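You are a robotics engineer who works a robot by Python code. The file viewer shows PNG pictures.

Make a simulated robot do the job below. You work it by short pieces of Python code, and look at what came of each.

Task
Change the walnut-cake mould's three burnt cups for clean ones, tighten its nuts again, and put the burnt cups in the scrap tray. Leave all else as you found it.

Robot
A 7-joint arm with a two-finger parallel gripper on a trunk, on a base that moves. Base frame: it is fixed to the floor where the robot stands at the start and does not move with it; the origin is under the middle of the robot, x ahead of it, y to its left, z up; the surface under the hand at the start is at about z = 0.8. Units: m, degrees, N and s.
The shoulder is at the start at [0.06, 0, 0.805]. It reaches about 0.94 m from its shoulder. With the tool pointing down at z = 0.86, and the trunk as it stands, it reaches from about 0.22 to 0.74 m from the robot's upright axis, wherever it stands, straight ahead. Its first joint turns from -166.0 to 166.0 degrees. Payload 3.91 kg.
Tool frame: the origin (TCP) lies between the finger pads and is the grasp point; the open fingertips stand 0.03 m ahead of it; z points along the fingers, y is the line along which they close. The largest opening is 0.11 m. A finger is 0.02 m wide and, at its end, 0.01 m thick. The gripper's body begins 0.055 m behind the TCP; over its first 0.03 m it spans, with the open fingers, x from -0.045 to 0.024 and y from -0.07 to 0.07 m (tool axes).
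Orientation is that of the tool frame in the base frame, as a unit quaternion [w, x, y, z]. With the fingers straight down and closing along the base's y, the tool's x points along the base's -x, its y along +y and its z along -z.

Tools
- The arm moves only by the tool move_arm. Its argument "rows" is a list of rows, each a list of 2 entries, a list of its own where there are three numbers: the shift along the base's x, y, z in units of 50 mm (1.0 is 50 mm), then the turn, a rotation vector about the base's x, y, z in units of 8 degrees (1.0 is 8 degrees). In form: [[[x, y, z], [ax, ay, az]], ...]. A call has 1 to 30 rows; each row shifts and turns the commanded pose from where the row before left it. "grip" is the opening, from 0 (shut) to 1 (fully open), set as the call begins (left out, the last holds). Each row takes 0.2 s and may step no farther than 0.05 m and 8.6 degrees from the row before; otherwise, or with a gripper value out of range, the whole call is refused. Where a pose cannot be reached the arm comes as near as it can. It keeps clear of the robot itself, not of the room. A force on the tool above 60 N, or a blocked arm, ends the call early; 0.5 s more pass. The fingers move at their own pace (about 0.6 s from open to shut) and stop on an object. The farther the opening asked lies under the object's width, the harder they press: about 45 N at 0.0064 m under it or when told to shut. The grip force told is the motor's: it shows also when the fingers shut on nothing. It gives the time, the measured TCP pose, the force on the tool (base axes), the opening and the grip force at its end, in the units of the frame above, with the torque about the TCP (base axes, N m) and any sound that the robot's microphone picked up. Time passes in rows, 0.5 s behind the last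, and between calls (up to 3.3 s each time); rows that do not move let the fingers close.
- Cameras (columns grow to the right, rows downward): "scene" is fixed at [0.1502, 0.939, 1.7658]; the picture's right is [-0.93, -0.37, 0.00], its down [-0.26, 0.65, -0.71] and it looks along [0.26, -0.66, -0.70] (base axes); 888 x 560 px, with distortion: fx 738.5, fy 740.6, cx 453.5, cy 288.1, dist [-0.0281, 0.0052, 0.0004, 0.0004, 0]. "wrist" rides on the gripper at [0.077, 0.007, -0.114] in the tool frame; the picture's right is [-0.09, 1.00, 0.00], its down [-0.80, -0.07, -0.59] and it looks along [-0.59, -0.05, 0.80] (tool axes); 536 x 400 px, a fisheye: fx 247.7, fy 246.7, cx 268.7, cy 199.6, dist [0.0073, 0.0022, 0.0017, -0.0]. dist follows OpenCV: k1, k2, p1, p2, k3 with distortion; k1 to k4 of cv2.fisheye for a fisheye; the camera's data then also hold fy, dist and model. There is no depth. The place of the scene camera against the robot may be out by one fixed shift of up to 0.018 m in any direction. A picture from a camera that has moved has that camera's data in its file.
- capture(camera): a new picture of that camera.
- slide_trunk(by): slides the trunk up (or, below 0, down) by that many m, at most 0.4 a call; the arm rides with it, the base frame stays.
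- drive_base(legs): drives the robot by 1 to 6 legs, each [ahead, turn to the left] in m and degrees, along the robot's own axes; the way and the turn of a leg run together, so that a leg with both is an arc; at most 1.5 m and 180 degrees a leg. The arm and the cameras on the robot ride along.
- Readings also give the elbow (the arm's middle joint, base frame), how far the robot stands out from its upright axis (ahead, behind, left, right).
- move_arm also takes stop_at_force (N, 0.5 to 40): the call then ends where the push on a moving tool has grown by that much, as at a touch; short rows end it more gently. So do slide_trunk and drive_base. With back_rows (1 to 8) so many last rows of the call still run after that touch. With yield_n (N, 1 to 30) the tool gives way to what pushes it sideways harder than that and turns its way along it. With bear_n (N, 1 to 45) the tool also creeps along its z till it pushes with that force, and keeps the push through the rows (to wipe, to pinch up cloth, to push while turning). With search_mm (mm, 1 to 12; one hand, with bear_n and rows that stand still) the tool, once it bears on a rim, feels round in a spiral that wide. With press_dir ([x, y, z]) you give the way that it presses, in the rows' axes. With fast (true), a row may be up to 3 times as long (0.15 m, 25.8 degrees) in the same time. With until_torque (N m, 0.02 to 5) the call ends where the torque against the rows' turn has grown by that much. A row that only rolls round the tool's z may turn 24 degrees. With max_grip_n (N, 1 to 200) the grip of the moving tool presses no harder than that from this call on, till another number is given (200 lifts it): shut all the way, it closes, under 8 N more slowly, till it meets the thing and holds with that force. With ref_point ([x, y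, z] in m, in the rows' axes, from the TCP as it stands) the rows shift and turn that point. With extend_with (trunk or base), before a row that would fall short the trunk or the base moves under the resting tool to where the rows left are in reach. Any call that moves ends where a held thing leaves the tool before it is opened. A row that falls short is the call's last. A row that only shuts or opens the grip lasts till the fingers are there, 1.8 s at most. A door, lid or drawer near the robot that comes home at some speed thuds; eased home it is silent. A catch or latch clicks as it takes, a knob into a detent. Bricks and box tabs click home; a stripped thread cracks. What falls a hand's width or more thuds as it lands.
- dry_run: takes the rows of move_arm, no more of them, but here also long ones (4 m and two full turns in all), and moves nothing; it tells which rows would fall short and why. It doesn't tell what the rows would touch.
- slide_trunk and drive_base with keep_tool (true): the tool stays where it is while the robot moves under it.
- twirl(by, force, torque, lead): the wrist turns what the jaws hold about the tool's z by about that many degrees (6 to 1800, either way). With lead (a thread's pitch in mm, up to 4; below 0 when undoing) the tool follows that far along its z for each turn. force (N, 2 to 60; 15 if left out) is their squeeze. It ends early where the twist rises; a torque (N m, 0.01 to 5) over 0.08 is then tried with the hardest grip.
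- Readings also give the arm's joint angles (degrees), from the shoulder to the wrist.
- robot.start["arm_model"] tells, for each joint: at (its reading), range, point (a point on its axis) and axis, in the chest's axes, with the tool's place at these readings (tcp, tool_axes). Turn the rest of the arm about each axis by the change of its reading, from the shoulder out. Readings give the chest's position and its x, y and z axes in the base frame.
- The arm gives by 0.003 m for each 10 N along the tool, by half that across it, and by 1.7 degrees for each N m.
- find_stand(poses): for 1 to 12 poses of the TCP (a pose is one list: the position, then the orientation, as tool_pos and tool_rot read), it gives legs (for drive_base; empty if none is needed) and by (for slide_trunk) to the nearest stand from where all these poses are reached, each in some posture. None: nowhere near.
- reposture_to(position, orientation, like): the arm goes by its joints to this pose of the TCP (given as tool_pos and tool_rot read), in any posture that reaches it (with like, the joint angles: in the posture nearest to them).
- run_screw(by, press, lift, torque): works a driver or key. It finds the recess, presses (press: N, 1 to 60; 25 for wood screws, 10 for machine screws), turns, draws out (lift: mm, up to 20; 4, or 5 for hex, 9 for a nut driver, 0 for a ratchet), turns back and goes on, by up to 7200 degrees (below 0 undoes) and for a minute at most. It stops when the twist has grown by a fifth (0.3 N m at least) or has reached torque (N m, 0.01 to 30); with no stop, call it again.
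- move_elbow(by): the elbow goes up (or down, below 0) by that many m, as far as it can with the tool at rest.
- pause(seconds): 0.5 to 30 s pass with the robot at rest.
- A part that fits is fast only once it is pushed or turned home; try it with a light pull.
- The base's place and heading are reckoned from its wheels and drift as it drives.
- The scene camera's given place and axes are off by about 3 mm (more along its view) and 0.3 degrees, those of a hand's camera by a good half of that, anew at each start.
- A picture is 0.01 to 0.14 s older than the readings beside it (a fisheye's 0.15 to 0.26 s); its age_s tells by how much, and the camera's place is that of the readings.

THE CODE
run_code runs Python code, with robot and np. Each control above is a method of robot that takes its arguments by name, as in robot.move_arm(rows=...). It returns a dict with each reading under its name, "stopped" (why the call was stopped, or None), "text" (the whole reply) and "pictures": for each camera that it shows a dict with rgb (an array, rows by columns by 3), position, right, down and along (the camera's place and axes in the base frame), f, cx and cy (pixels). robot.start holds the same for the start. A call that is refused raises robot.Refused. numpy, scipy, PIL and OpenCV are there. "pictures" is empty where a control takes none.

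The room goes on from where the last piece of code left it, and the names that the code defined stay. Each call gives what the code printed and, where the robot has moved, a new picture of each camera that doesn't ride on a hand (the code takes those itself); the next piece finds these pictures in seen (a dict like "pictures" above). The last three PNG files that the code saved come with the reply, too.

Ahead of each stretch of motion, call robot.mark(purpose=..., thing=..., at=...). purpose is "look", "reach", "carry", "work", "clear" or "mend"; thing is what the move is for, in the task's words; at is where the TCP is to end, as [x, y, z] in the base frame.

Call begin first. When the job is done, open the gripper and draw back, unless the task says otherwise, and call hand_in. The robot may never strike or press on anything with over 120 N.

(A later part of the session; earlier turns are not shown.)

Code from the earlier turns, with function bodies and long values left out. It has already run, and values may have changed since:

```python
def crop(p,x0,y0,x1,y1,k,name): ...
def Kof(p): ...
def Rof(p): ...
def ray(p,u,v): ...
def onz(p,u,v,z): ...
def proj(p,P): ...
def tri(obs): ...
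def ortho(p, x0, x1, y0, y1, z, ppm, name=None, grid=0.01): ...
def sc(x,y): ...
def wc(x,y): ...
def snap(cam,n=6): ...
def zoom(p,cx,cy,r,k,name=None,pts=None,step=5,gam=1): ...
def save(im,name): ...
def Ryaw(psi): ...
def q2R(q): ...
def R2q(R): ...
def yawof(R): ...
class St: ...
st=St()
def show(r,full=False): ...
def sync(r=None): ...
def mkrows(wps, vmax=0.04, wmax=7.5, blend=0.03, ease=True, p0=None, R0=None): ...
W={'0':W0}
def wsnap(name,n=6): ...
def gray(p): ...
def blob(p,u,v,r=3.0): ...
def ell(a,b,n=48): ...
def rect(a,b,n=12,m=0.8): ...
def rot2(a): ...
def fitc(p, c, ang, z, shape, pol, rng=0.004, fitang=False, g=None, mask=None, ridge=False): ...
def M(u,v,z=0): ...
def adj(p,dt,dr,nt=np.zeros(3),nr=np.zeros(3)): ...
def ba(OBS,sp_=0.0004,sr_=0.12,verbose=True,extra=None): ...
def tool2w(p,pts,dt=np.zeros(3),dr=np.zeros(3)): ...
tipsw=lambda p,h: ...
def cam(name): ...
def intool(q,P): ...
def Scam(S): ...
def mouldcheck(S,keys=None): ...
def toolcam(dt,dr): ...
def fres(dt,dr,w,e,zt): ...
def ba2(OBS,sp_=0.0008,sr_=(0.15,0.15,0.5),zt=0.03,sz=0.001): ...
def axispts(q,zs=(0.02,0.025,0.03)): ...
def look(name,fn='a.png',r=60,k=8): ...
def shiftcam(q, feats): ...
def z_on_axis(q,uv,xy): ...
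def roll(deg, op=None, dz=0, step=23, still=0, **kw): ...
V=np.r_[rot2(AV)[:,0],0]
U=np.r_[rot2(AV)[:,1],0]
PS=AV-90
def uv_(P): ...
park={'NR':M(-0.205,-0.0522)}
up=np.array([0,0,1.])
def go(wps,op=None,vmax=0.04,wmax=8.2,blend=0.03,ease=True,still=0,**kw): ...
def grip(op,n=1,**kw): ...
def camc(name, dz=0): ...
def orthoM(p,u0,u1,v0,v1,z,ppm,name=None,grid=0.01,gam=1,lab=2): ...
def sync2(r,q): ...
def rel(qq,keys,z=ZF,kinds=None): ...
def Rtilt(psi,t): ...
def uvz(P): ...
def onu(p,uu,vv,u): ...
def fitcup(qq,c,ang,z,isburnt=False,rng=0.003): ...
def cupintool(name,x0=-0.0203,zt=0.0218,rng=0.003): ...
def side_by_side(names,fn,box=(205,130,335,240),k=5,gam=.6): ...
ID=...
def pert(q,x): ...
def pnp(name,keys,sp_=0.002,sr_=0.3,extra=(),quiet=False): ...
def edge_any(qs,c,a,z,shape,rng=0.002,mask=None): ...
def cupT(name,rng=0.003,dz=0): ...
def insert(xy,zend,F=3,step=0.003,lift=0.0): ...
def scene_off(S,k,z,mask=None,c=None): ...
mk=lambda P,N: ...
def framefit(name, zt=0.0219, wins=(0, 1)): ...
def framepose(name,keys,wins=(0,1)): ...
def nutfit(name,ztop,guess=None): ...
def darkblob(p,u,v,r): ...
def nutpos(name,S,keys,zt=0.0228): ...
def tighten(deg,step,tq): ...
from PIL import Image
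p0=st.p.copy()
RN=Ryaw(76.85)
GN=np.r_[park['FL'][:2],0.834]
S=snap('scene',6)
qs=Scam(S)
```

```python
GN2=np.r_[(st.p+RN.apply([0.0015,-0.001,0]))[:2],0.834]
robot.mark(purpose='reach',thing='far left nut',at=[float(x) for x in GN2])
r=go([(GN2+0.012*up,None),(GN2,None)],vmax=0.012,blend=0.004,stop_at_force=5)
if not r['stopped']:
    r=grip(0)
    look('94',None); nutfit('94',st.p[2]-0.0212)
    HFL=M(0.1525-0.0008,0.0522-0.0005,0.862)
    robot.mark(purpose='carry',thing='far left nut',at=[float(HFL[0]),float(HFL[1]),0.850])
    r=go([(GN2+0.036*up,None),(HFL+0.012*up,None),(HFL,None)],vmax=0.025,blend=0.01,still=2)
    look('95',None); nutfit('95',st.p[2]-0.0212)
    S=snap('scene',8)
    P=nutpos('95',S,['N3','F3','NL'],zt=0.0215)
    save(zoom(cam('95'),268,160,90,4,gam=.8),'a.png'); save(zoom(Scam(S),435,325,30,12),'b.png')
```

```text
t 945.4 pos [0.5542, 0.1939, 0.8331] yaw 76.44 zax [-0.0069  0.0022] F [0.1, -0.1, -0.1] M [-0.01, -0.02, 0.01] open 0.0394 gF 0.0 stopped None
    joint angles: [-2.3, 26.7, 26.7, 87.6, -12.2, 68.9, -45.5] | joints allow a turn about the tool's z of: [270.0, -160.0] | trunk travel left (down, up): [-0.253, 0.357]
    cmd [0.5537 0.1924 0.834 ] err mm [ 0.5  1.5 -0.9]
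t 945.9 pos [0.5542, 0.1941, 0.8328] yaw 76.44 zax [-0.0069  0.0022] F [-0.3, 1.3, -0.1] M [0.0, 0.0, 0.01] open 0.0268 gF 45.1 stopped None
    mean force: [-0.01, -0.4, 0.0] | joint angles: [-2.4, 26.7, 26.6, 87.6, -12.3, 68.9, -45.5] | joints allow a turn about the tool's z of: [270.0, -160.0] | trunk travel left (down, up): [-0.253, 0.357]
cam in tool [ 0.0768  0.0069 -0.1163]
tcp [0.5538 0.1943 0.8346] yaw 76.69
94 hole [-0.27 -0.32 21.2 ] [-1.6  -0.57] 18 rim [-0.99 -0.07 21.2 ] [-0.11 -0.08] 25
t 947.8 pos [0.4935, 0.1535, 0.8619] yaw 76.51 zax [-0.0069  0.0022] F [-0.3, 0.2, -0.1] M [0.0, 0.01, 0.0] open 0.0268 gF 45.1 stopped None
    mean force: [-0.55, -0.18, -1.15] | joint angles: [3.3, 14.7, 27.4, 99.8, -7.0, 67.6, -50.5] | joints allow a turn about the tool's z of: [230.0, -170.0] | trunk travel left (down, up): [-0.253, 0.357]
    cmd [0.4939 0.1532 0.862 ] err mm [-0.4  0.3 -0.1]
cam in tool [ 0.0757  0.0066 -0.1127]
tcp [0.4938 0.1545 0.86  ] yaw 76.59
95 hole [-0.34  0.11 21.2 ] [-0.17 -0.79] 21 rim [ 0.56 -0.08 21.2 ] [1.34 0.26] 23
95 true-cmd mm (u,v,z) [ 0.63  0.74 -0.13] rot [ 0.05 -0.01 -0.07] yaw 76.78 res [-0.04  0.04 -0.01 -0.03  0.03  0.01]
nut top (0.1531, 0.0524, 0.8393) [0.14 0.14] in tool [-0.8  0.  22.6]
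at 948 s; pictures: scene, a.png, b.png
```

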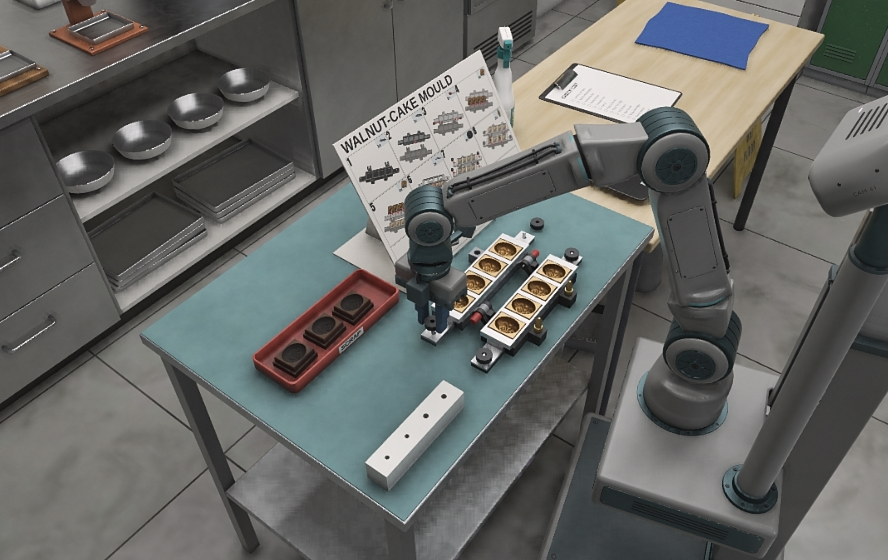

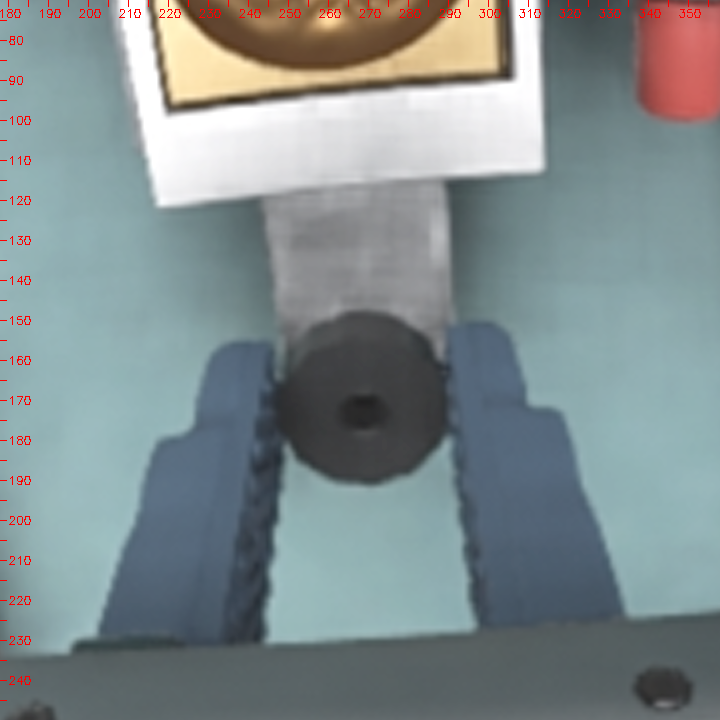

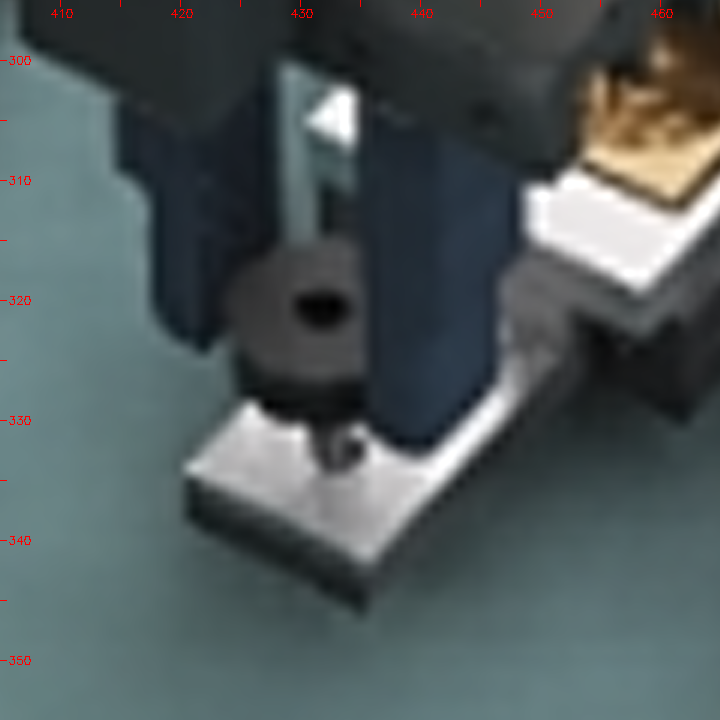

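```python
print(uvz(ID['FL']))
d=ID['FL']-P; d[2]=0
r=insert((st.p+d)[:2],0.845,F=3)
look('96',None); S=snap('scene',8)
save(zoom(cam('96'),268,160,60,6,gam=.8),'a.png'); save(zoom(Scam(S),435,325,30,12),'b.png')
```

```text
(0.1525, 0.0522, 0.8219)
t 949.8 pos [0.4936, 0.1535, 0.8492] yaw 76.44 zax [-0.0072 -0.0006] F [0.5, 0.4, 0.9] M [-0.07, 0.0, -0.02] open 0.0268 gF 45.0 stopped stopped in row 7: the force on the tool changed by as much as was asked; the commanded pose now lies on the row's line, as far along as the tool got
    joint angles: [3.1, 15.2, 27.2, 101.1, -7.4, 65.8, -50.2] | joints allow a turn about the tool's z of: [230.0, -170.0] | trunk travel left (down, up): [-0.253, 0.357] | stopped in row 7: the force on the tool changed by as much as was asked; the commanded pose now lies on the row's line, as far along as the tool got
cam in tool [ 0.0786  0.0063 -0.1149]
tcp [0.4933 0.1518 0.8496] yaw 76.63
at 950 s; pictures: scene, a.png, b.png
```

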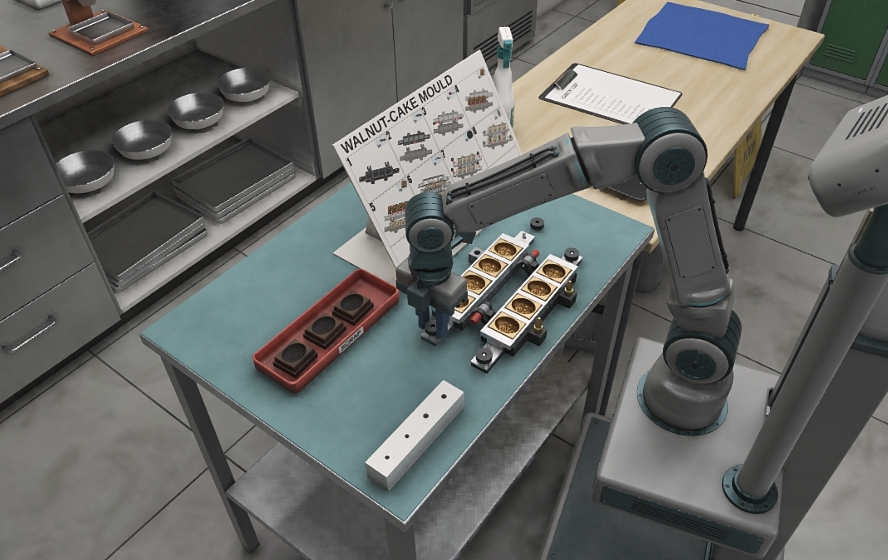

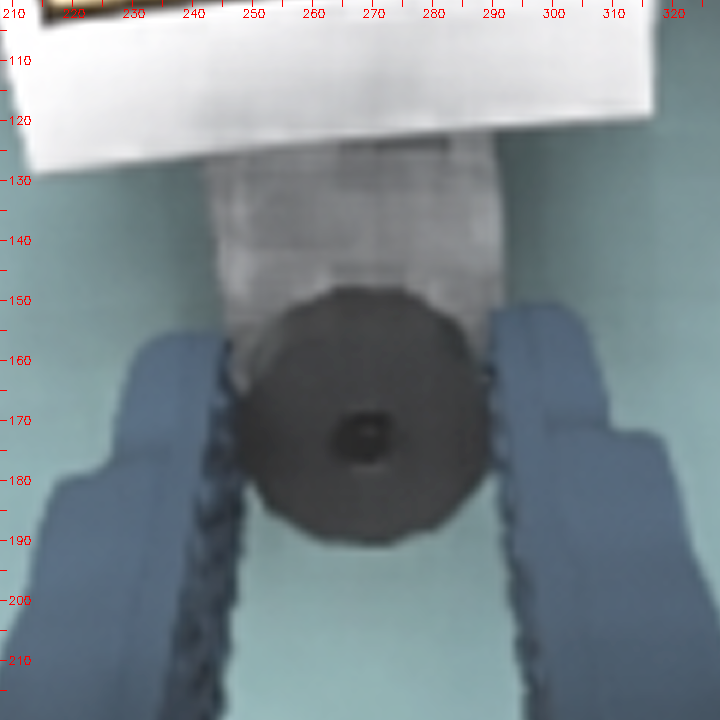

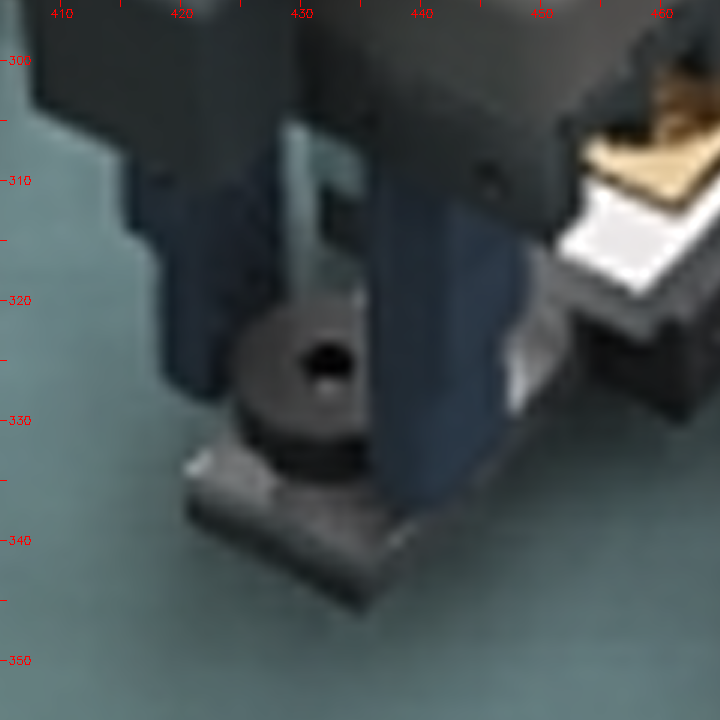

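```python
robot.mark(purpose='work',thing='far left nut',at=[float(st.p[0]),float(st.p[1]),0.844])
r=robot.twirl(by=1800,force=20,lead=1.1,torque=0.5); print(r['text'])
```

```text
clock: 1017.5
tool_pos: [0.4919, 0.1553, 0.8446]
tool_rot: [-0.002, 0.92, 0.392, 0.01]
contact_force: [-0.1, 0.1, 0.0]
mean force: [-0.22, -0.02, -0.09]
moment: [-0.01, 0.03, -0.03]
opening: 0.0423
gripper_force: 0.0
joint angles: [-27.6, 13.5, -9.5, 102.6, 2.8, 63.1, 151.0]
elbow: [0.1754, 0.0519, 1.1676]
trunk travel left (down, up): [-0.253, 0.357]
robot x, y, heading: [0.0019, 0.0023, -0.1]
stands out: [0.575, 0.25, 0.258, 0.258]
chest position: [-0.0002, 0.0007, 0.8082]
chest axes: [[1.0, 0.0001, 0.0], [-0.0001, 1.0, -0.0001], [0.0, 0.0001, 1.0]]
fingers rolled: 1290.0
strokes: 8
at 1018 s; pictures: scene
```

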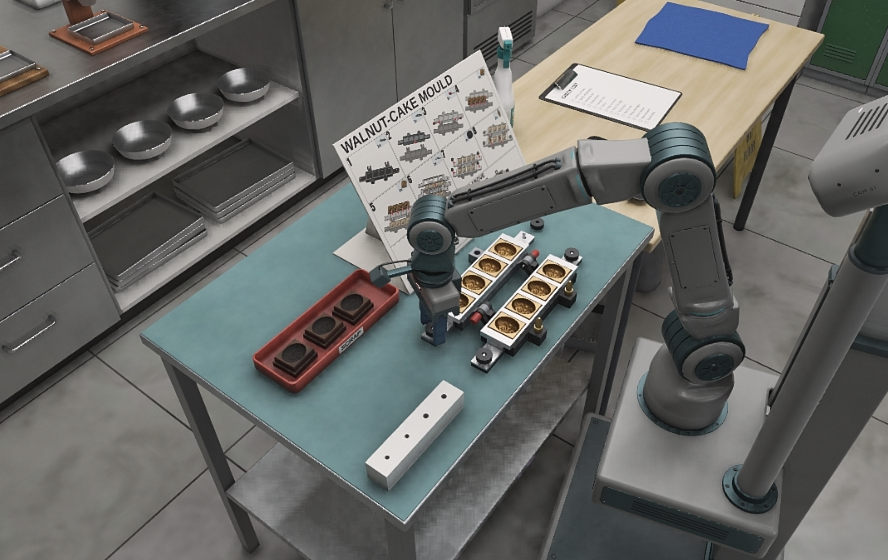

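```python
q=look('97',None); sync2(r,q); save(zoom(q,268,165,50,8,gam=.7),'a.png')
```

```text
cam in tool [-0.0612 -0.0406 -0.1116]
tcp [0.4918 0.1538 0.8446] yaw -133.80
at 1018 s; pictures: a.png
```

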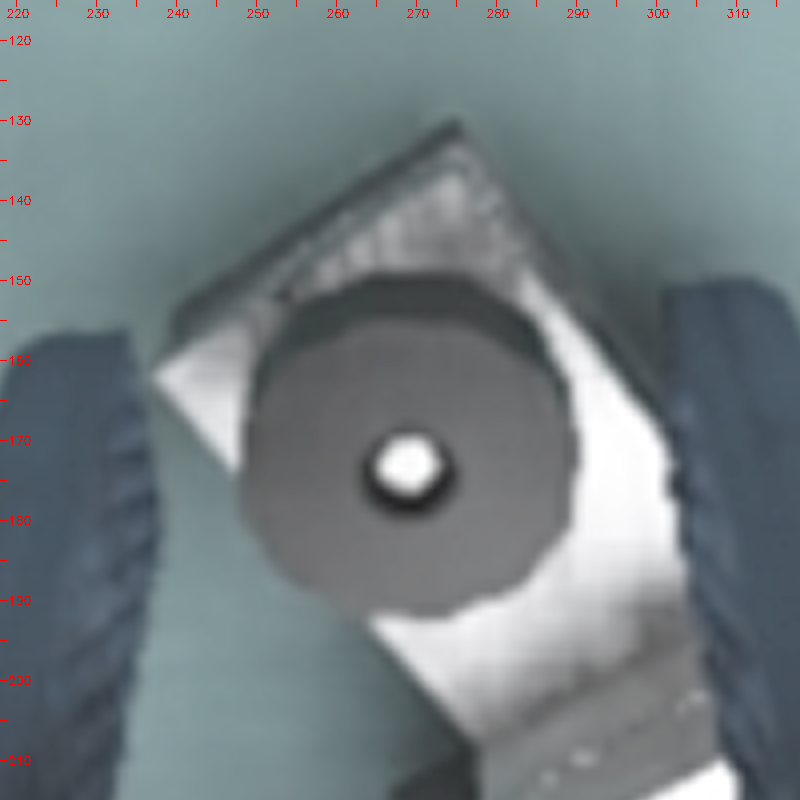

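```python
r=robot.twirl(by=1080,force=20,lead=1.0,torque=0.5); print(r['text'])
q=look('98',None); sync2(r,q); save(zoom(q,268,165,50,8,gam=.7),'a.png')
```

```text
clock: 1058.0
tool_pos: [0.4925, 0.1548, 0.8427]
tool_rot: [0.002, 0.279, 0.96, 0.0]
contact_force: [-0.2, -0.1, -0.1]
mean force: [0.23, -0.04, -0.1]
moment: [0.02, 0.0, -0.01]
opening: 0.0418
gripper_force: 0.1
joint angles: [-17.3, 13.8, 3.0, 102.3, -1.0, 63.7, 53.0]
elbow: [0.1815, 0.0391, 1.1657]
trunk travel left (down, up): [-0.253, 0.357]
robot x, y, heading: [0.0019, 0.0023, -0.1]
stands out: [0.543, 0.25, 0.258, 0.258]
chest position: [-0.0002, 0.0007, 0.8082]
chest axes: [[1.0, 0.0, 0.0], [0.0, 1.0, -0.0001], [0.0, 0.0001, 1.0]]
fingers rolled: 234.0
strokes: 5
stopped: it turns too hard, or the strokes slip, at about 0.39 N m
cam in tool [-0.0313  0.073  -0.1077]
tcp [0.4926 0.1543 0.8431] yaw -32.36
at 1058 s; pictures: scene, a.png
```

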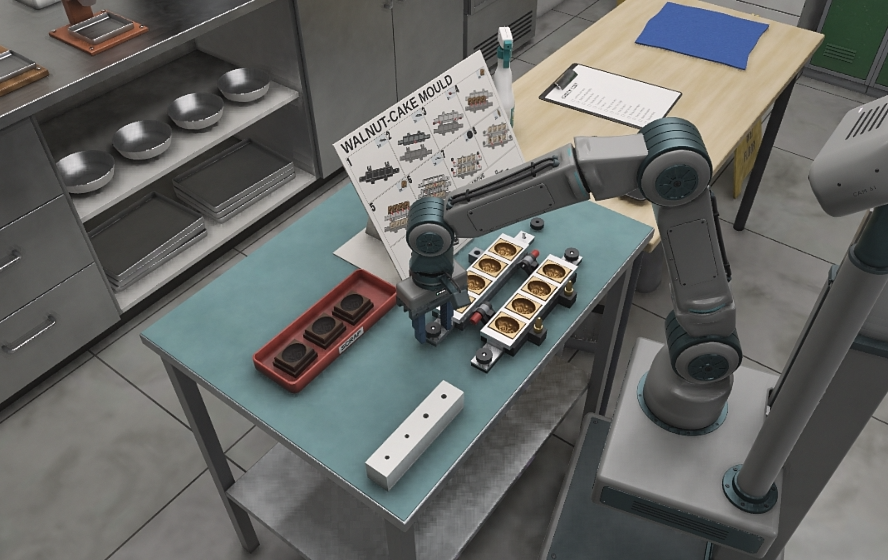

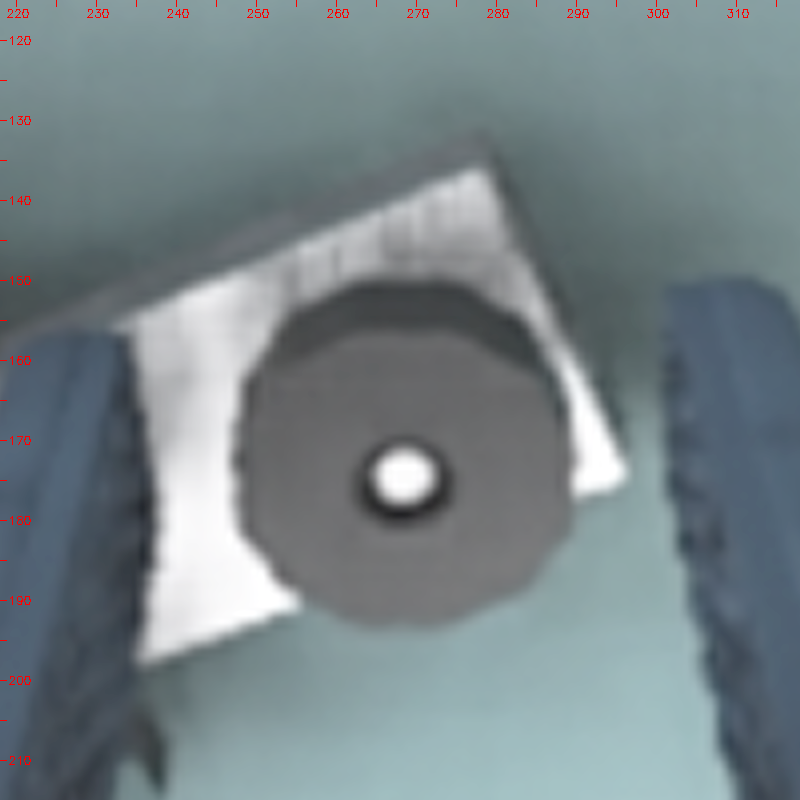

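```python
def depth(name):
    q=cam(name); g=gray(q)
    u0,v0=proj(q,q['tcp']+q['Rt'].apply([0,0,0.021]))[0]
    b=blob(q,u0,v0,6); P=onz(q,*b,0.8219)
    out=[]
    f=fitc(q,P,yawof(q['Rt']),0.823,ell(0.0136,0.0136,72),0,rng=0.0015,mask=lambda P,N:N[:,0]>-2)
    h=fitc(q,P,yawof(q['Rt']),0.823,ell(0.004,0.004,36),1,rng=0.0012,mask=lambda P,N:N[:,0]>-0.4)
    return np.round(b,2),np.round((intool(q,f['c'])-intool(q,P))*1e3,2),np.round((intool(q,h['c'])-intool(q,P))*1e3,2)
near=[n for n in W if n!='S' and 'cp' in W[n] and min(np.linalg.norm(np.array(cam(n)['tcp'][:2])-ID[k][:2]) for k in ['NL','NR','FL','FR'])<0.005 and cam(n)['tcp'][2]<0.848]
for n in near:
    q=cam(n); k=min(['NL','NR','FL','FR'],key=lambda k:np.linalg.norm(q['tcp'][:2]-ID[k][:2]))
    try: print(n,k,round(q['tcp'][2],4),round(yawof(q['Rt'])),depth(n))
    except Exception as e: print(n,e)
```

```text
3 NR 0.842 -103 (array([266.5 , 169.76]), array([-0.46, -0.16, -1.1 ]), array([-0.26,  0.01, -1.1 ]))
4 NR 0.8434 77 (array([268.51, 173.54]), array([-0.89,  0.  , -1.1 ]), array([-0.28,  0.42, -1.1 ]))
5 NR 0.8475 -153 (array([272.6 , 168.31]), array([ 0.64, -1.76, -1.11]), array([ 0.81, -1.19, -1.11]))
6 NR 0.8474 -103 (array([268.11, 170.44]), array([-2.14,  0.04, -1.08]), array([-2.01,  0.23, -1.08]))
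12 NL 0.8434 -103 (array([268.06, 173.7 ]), array([-0.3 , -0.12, -1.1 ]), array([-0.15, -0.03, -1.1 ]))
13 NL 0.8459 177 (array([268.73, 171.28]), array([-1.85, -0.15, -1.09]), array([-2.16,  0.17, -1.08]))
14 NL 0.847 71 (array([264.78, 157.48]), array([-0.4 ,  0.97, -1.1 ]), array([-0.95,  0.68, -1.1 ]))
58 NL 0.8479 -124 (array([267.42, 169.49]), array([-0.34, -0.19, -1.1 ]), array([-0.17, -0.14, -1.1 ]))
59 NL 0.8426 77 (array([268.92, 174.16]), array([-0.4 ,  0.02, -1.1 ]), array([ 0.04,  0.15, -1.1 ]))
60 NL 0.8438 38 (array([268.47, 173.29]), array([-0.3 , -0.07, -1.1 ]), array([ 0.11, -0.16, -1.1 ]))
61 NL 0.8437 23 (array([268.47, 173.28]), array([-0.27, -0.21, -1.1 ]), array([-0.33,  0.2 , -1.1 ]))
66 NR 0.8458 177 (array([267.93, 171.09]), array([-0.88,  0.36, -1.11]), array([ 1.65,  0.2 , -1.09]))
67 NR 0.8435 -59 (array([268.64, 175.23]), array([-0.33,  0.02, -1.1 ]), array([-0.03, -0.02, -1.1 ]))
69 FR 0.8444 -100 (array([268.55, 171.86]), array([-0.42, -0.13, -1.1 ]), array([ 0.05, -0.08, -1.1 ]))
70 FR 0.8473 128 (array([268.89, 171.57]), array([-1.63, -0.19, -1.11]), array([-1.66, -0.49, -1.11]))
74 FL 0.8459 -132 (array([268.83, 171.87]), array([-1.78, -0.3 , -1.09]), array([-1.76, -0.31, -1.09]))
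97 FL 0.8446 -134 (array([269.04, 172.93]), array([-0.55, -0.11, -1.11]), array([-0.54,  0.  , -1.11]))
98 FL 0.8431 -32 (array([268.47, 174.46]), array([-0.32,  0.01, -1.1 ]), array([-0.1 , -0.11, -1.1 ]))
at 1058 s; pictures: none, as the robot has not moved
```

```python
RN=Ryaw(PS); GN=np.r_[park['FR'][:2],0.834]; p0=st.p.copy()
robot.mark(purpose='reach',thing='far right nut',at=[float(x) for x in GN])
r=go([(p0+0.022*up,None),(M(0.13,0.0522,0.888),Ryaw(-40)),(M(-0.18,0.0522,0.888),RN),(GN+0.024*up,RN)],op=0.041,vmax=0.04,blend=0.015,still=2)
look('99',None)
c1,c2=nutfit('99',0.8128)
save(zoom(cam('99'),268,160,70,6,gam=.8),'a.png')
```

```text
t 1061.0 pos [0.4121, -0.1935, 0.8574] yaw -103.24 zax [0.0016 0.0012] F [-0.2, 0.5, 0.2] M [-0.01, -0.02, 0.03] open 0.0411 gF 0.1 stopped None
    mean force: [0.05, -0.23, -0.1] | joint angles: [8.2, 5.4, -22.0, 111.2, 2.3, 63.8, 72.1] | joints allow a turn about the tool's z of: [100.0, -240.0] | trunk travel left (down, up): [-0.253, 0.357]
    cmd [ 0.4132 -0.1943  0.858 ] err mm [-1.1  0.8 -0.6]
cam in tool [ 0.077   0.007  -0.1151]
tcp [ 0.4127 -0.1937  0.8581] yaw -103.09
99 hole [-1.19  1.25 45.2 ] [-0.17 -0.1 ] 24 rim [-0.62  1.39 45.2 ] [0.49 0.07] 28
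at 1061 s; pictures: scene, a.png
```

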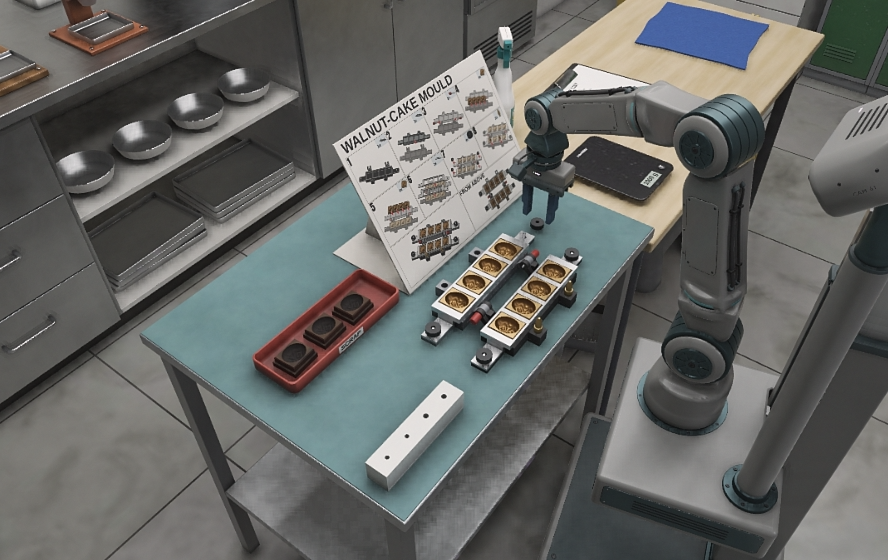

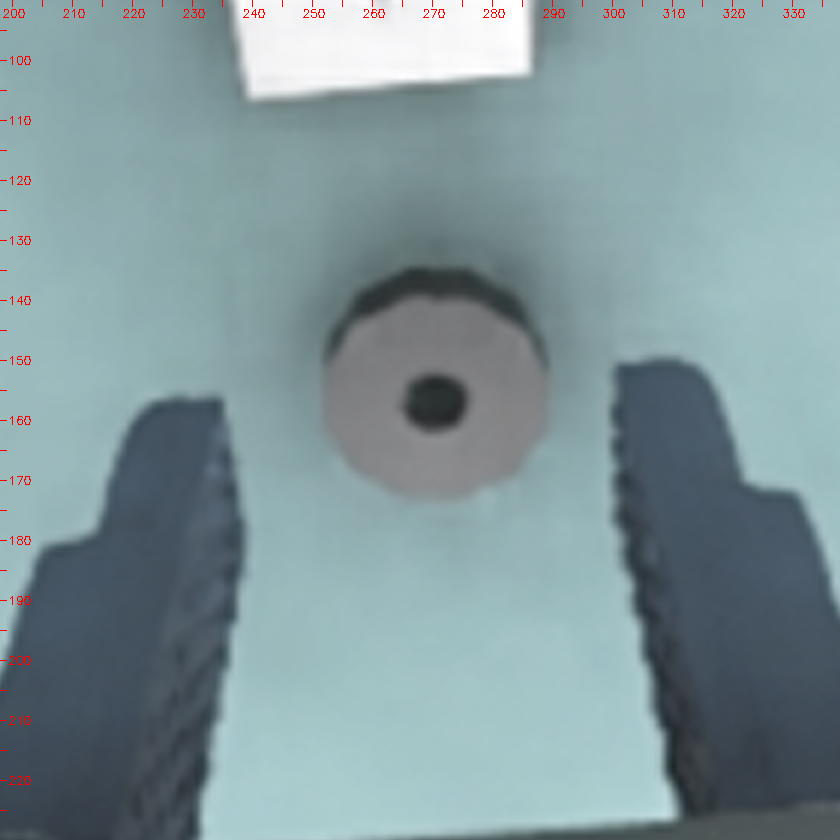

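```python
GN2=np.r_[(st.p+RN.apply([-0.0012,0.0013,0]))[:2],0.834]
robot.mark(purpose='reach',thing='far right nut',at=[float(x) for x in GN2])
r=go([(GN2+0.012*up,None),(GN2,None)],vmax=0.012,blend=0.004,stop_at_force=5)
if not r['stopped']:
    r=grip(0)
    look('100',None); nutfit('100',st.p[2]-0.0212)
    HFR=M(-0.1525-0.0005,0.0522,0.862)
    robot.mark(purpose='carry',thing='far right nut',at=[float(HFR[0]),float(HFR[1]),0.850])
    r=go([(GN2+0.036*up,None),(HFR+0.012*up,None),(HFR,None)],vmax=0.025,blend=0.01,still=2)
    look('101',None); nutfit('101',st.p[2]-0.0212)
    S=snap('scene',8)
    P=nutpos('101',S,['N0','F0','NR'],zt=0.0215)
    save(zoom(cam('101'),268,160,90,4,gam=.8),'a.png'); save(zoom(Scam(S),525,230,30,12),'b.png')
```

```text
t 1062.4 pos [0.413, -0.1951, 0.8343] yaw -103.24 zax [0.0016 0.0012] F [-0.9, -0.5, 0.4] M [0.0, -0.03, 0.02] open 0.0411 gF 0.0 stopped None
    joint angles: [8.6, 7.1, -22.0, 113.4, 3.1, 60.0, 71.2] | joints allow a turn about the tool's z of: [100.0, -240.0] | trunk travel left (down, up): [-0.253, 0.357]
    cmd [ 0.4142 -0.1958  0.834 ] err mm [-1.2  0.7  0.3]
t 1062.9 pos [0.413, -0.1951, 0.8343] yaw -103.24 zax [0.0016 0.0012] F [-0.4, -0.4, 0.4] M [0.03, 0.06, 0.01] open 0.025 gF 44.7 stopped None
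    mean force: [-0.16, -0.1, 0.09] | joint angles: [8.6, 7.1, -22.0, 113.4, 3.1, 60.0, 71.2] | joints allow a turn about the tool's z of: [100.0, -240.0] | trunk travel left (down, up): [-0.253, 0.357]
cam in tool [ 0.0765  0.0074 -0.1136]
tcp [ 0.4137 -0.1959  0.8335] yaw -103.15
100 hole [-0.13  0.04 21.2 ] [-0.05 -0.17] 24 rim [-2.10e+00 -2.00e-02  2.12e+01] [-2.16 -0.94] 25
t 1064.8 pos [0.4249, -0.1435, 0.864] yaw -103.24 zax [0.0016 0.0012] F [-0.3, 0.0, -1.2] M [0.02, -0.01, 0.01] open 0.025 gF 44.6 stopped None
    mean force: [-0.3, -0.03, -0.69] | joint angles: [3.7, 3.4, -18.5, 112.5, 1.2, 64.2, 80.5] | joints allow a turn about the tool's z of: [90.0, -250.0] | trunk travel left (down, up): [-0.253, 0.357]
    cmd [ 0.4251 -0.1437  0.862 ] err mm [-0.2  0.2  2. ]
cam in tool [ 0.0772  0.0062 -0.113 ]
tcp [ 0.4246 -0.1432  0.8626] yaw -103.09
101 hole [-0.13 -0.1  21.2 ] [ 0.01 -0.21] 24 rim [-5.00e-01 -1.00e-02  2.12e+01] [-0.52 -0.56] 22
101 true-cmd mm (u,v,z) [ 0.02  1.05 -0.19] rot [-0.17  0.08  0.19] yaw -102.96 res [ 0.16  0.1   0.01 -0.11 -0.14  0.04]
nut top (-0.1546, 0.053, 0.8388) [0.42 0.42] in tool [-1.6 -0.3 23. ]
at 1065 s; pictures: scene, a.png, b.png
```

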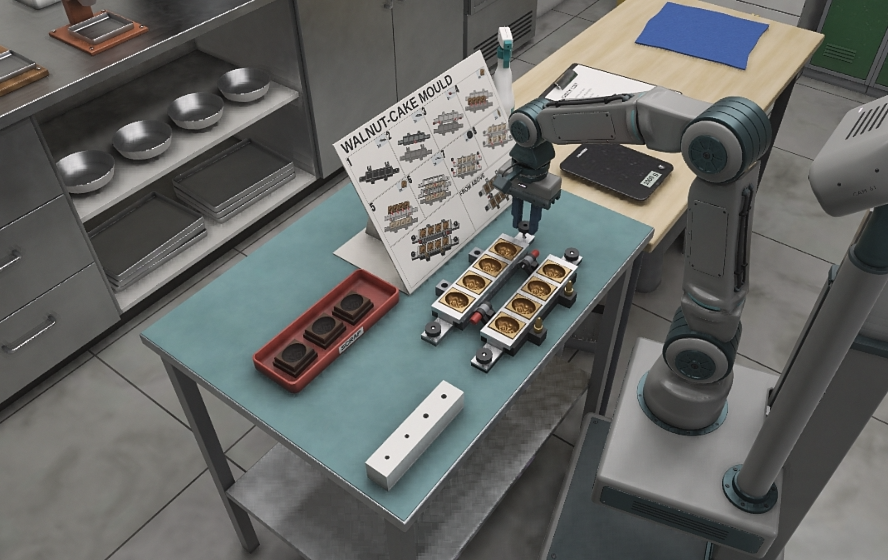

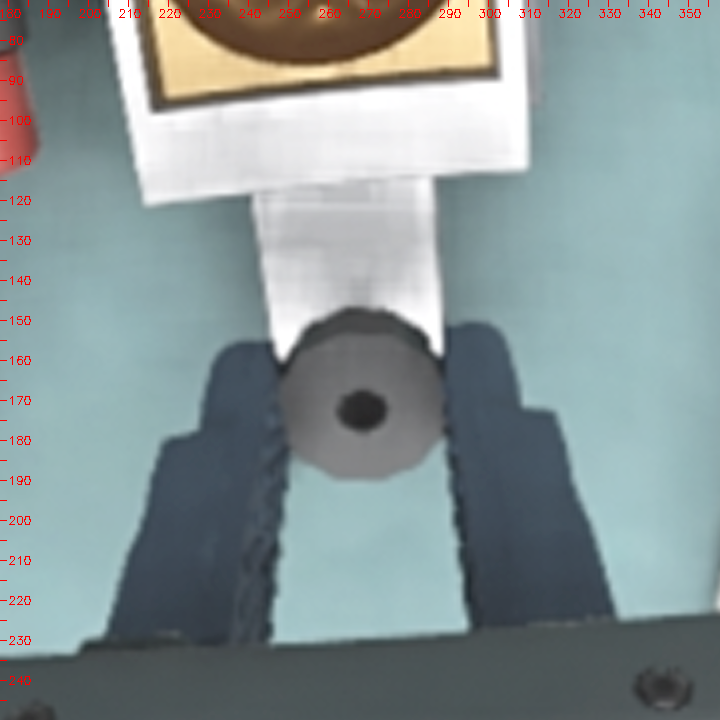

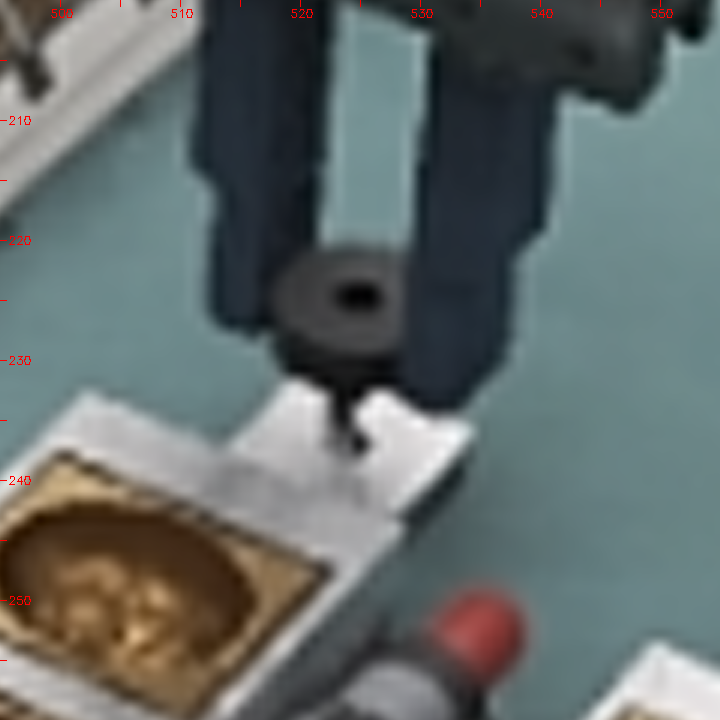

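```python
r=insert((st.p+0.0011*U-0.0009*V)[:2],0.845,F=3)
look('102',None); S=snap('scene',8)
save(zoom(cam('102'),268,160,60,6,gam=.8),'a.png'); save(zoom(Scam(S),525,230,30,12),'b.png')
```

```text
t 1066.7 pos [0.4249, -0.1418, 0.8508] yaw -103.24 zax [0. 0.] F [0.2, 0.8, 0.8] M [0.03, 0.03, -0.01] open 0.025 gF 44.8 stopped stopped in row 7: the force on the tool changed by as much as was asked; the commanded pose now lies on the row's line, as far along as the tool got
    joint angles: [3.8, 4.1, -18.4, 113.9, 1.4, 62.2, 80.4] | joints allow a turn about the tool's z of: [90.0, -250.0] | trunk travel left (down, up): [-0.253, 0.357] | stopped in row 7: the force on the tool changed by as much as was asked; the commanded pose now lies on the row's line, as far along as the tool got
cam in tool [ 0.0765  0.0072 -0.1132]
tcp [ 0.4253 -0.1426  0.8497] yaw -103.10
at 1067 s; pictures: scene, a.png, b.png
```

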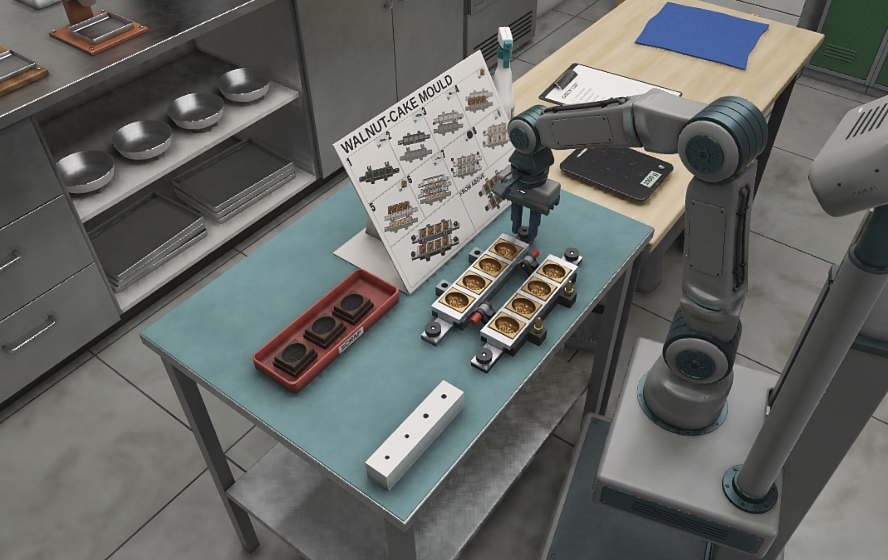

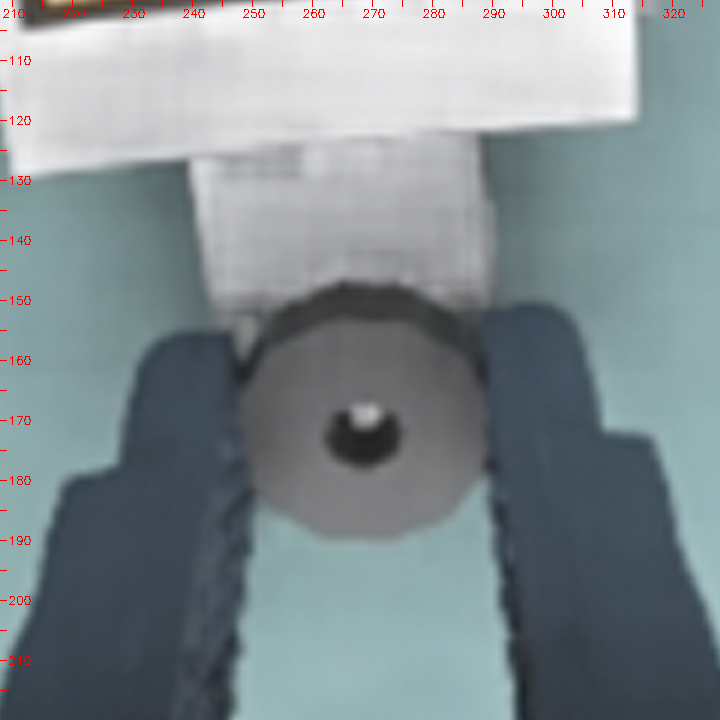

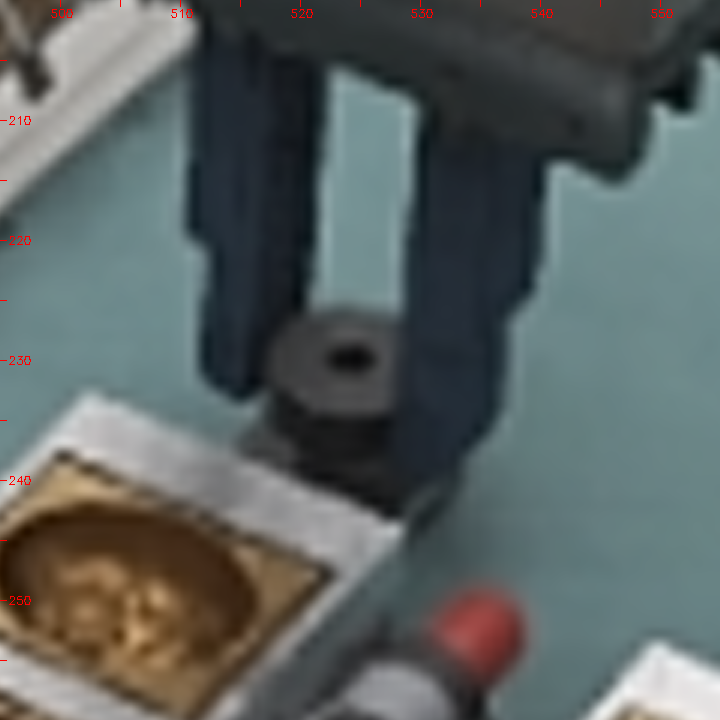

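```python
robot.mark(purpose='work',thing='far right nut',at=[float(st.p[0]),float(st.p[1]),0.844])
r=robot.twirl(by=1800,force=20,lead=1.1,torque=0.5); print(r['text'])
q=look('103',None); sync2(r,q); save(zoom(q,268,165,50,8,gam=.7),'a.png'); print(depth('103'))
```

```text
clock: 1132.8
tool_pos: [0.4233, -0.1423, 0.8449]
tool_rot: [-0.001, 0.999, 0.05, 0.002]
contact_force: [-0.8, -0.9, -0.1]
mean force: [0.17, -0.01, -0.07]
moment: [-0.01, 0.0, -0.02]
opening: 0.0394
gripper_force: 0.1
joint angles: [3.4, 4.2, -18.9, 114.4, 1.8, 61.4, 151.1]
elbow: [0.1223, -0.0164, 1.1807]
trunk travel left (down, up): [-0.253, 0.357]
robot x, y, heading: [0.0019, 0.0023, -0.1]
stands out: [0.526, 0.25, 0.258, 0.258]
chest position: [-0.0002, 0.0006, 0.8082]
chest axes: [[1.0, 0.0, 0.0], [0.0, 1.0, 0.0], [0.0, 0.0, 1.0]]
fingers rolled: 1150.0
strokes: 7
cam in tool [ 0.0177  0.0733 -0.1099]
tcp [ 0.4237 -0.1425  0.8458] yaw -174.03
(array([268.84, 171.06]), array([-0.87, -0.27, -1.1 ]), array([ 0.47,  0.37, -1.1 ]))
at 1133 s; pictures: scene, a.png
```

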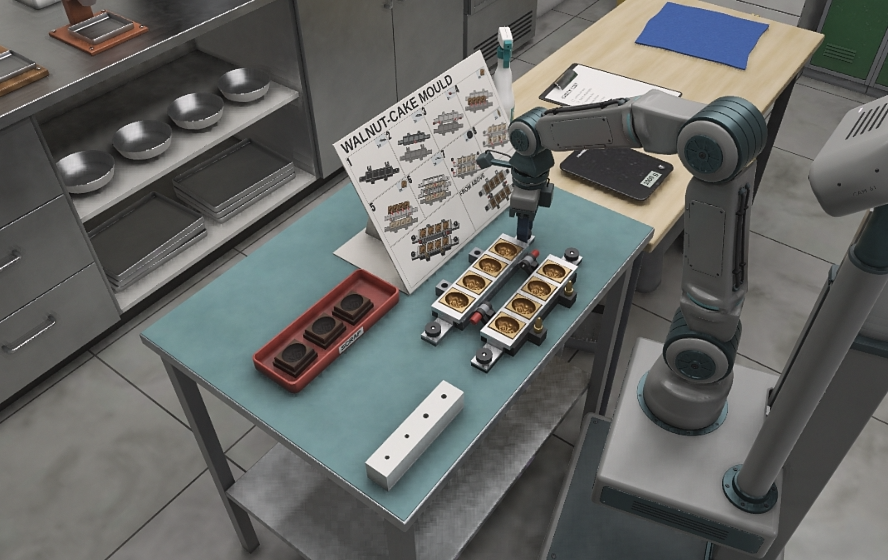

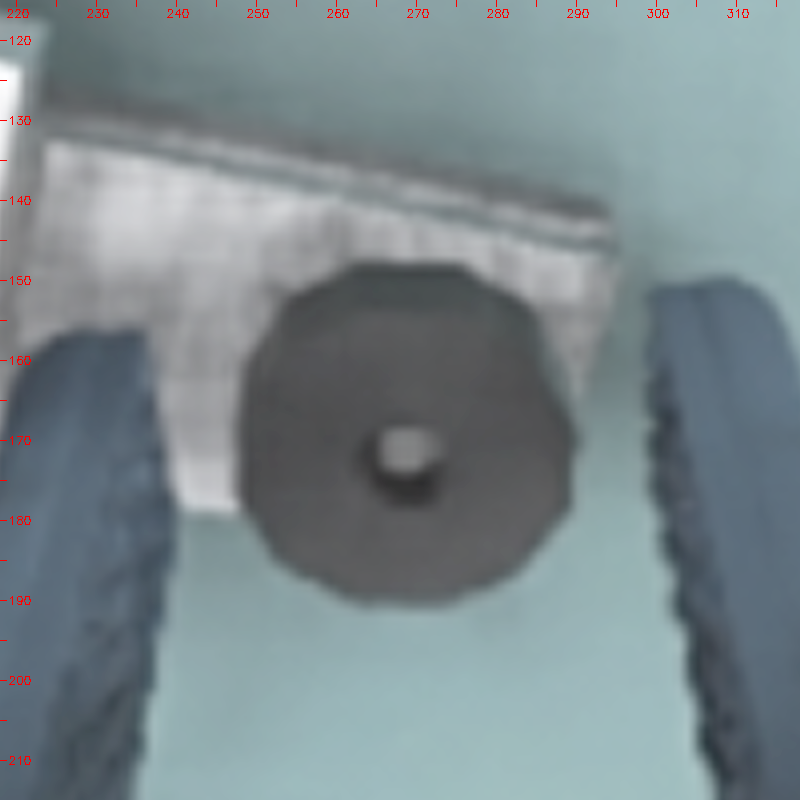

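```python
r=robot.twirl(by=1080,force=20,lead=1.0,torque=0.5); print(r['text'])
q=look('104',None); sync2(r,q); save(zoom(q,268,165,50,8,gam=.7),'a.png'); print(depth('104'))
```

```text
clock: 1185.2
tool_pos: [0.424, -0.1414, 0.843]
tool_rot: [0.0, 0.274, 0.962, 0.0]
contact_force: [-0.3, 0.0, -0.1]
mean force: [0.1, -0.13, -0.3]
moment: [0.0, 0.0, -0.01]
opening: 0.0397
gripper_force: 0.0
joint angles: [10.2, 4.4, -11.6, 114.5, 1.0, 61.2, 9.4]
elbow: [0.1255, -0.0192, 1.1835]
trunk travel left (down, up): [-0.253, 0.357]
robot x, y, heading: [0.0019, 0.0023, -0.1]
stands out: [0.478, 0.25, 0.258, 0.258]
chest position: [-0.0002, 0.0006, 0.8082]
chest axes: [[1.0, 0.0, 0.0], [0.0, 1.0, 0.0], [0.0, 0.0, 1.0]]
fingers rolled: 389.0
strokes: 6
stopped: the twist at the wrist rose to the torque asked for
cam in tool [ 0.0295 -0.0708 -0.1063]
tcp [ 0.4246 -0.1429  0.8426] yaw -31.75
(array([268.51, 173.05]), array([-0.28, -0.06, -1.1 ]), array([ 0.05, -0.16, -1.1 ]))
at 1185 s; pictures: scene, a.png
```

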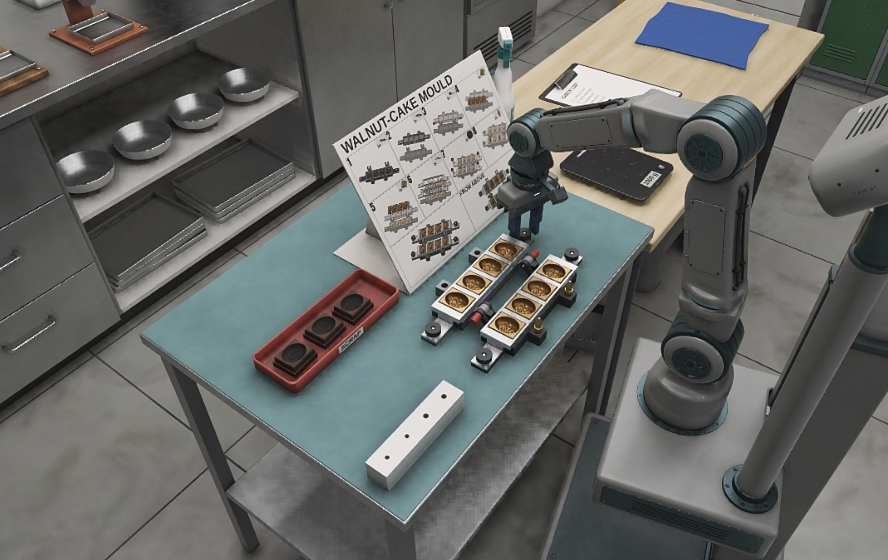

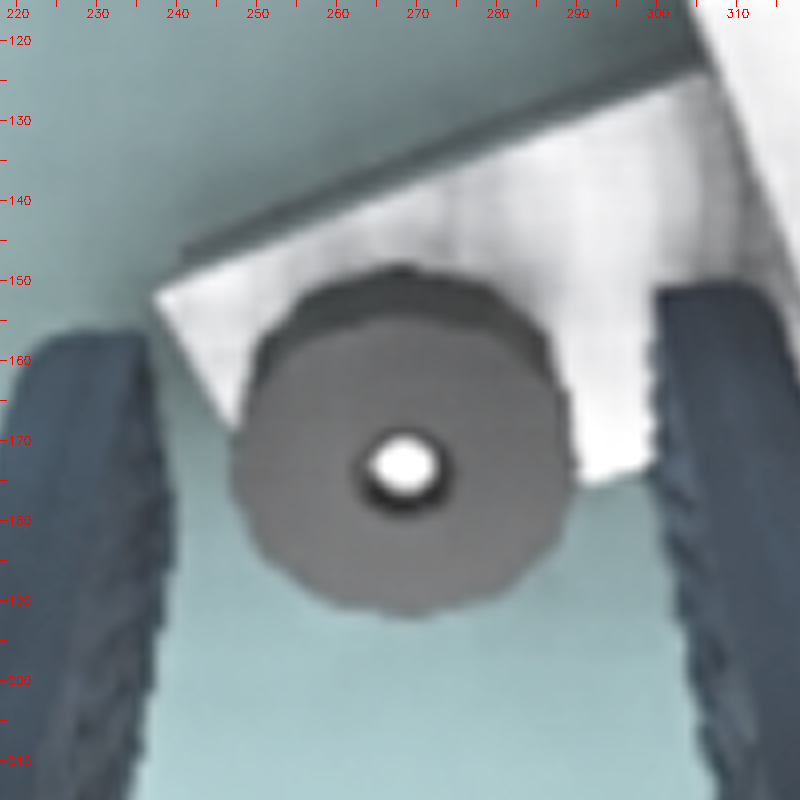

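```python
p0=st.p.copy(); E=np.array([0.35,-0.13,0.99])
robot.mark(purpose='clear',thing='walnut-cake mould',at=[float(x) for x in E])
r=go([(p0+0.04*up,None),(E,None)],vmax=0.035,blend=0.02,still=1)
S=snap('scene',8); qs=Scam(S)
save(zoom(qs,440,320,200,3),'a.png')
look('105',None); Image.fromarray(W['105']['rgb']).resize((1072,800),Image.LANCZOS).save('b.png')
A=robot.start['pictures']['scene']['rgb'] if 'pictures' in robot.start else None
B=np.asarray(S['rgb']).astype(np.uint8)
Image.fromarray(np.vstack([np.asarray(A)[40:520,130:690],B[40:520,130:690]])).resize((840,1440),Image.LANCZOS).save('c.png')
```

```text
t 1187.1 pos [0.3499, -0.1295, 0.9912] yaw -31.80 zax [0. 0.] F [0.5, -0.7, -0.2] M [0.0, 0.01, 0.03] open 0.0397 gF 0.1 stopped None
    joint angles: [10.3, -11.1, -11.3, 105.7, -2.2, 85.2, 10.5] | joints allow a turn about the tool's z of: [170.0, -190.0] | trunk travel left (down, up): [-0.253, 0.357]
    cmd [ 0.35 -0.13  0.99] err mm [-0.1  0.5  1.2]
cam in tool [ 0.0765  0.0066 -0.1149]
tcp [ 0.3502 -0.1295  0.9915] yaw -31.64
at 1187 s; pictures: scene, a.png, b.png, c.png
```

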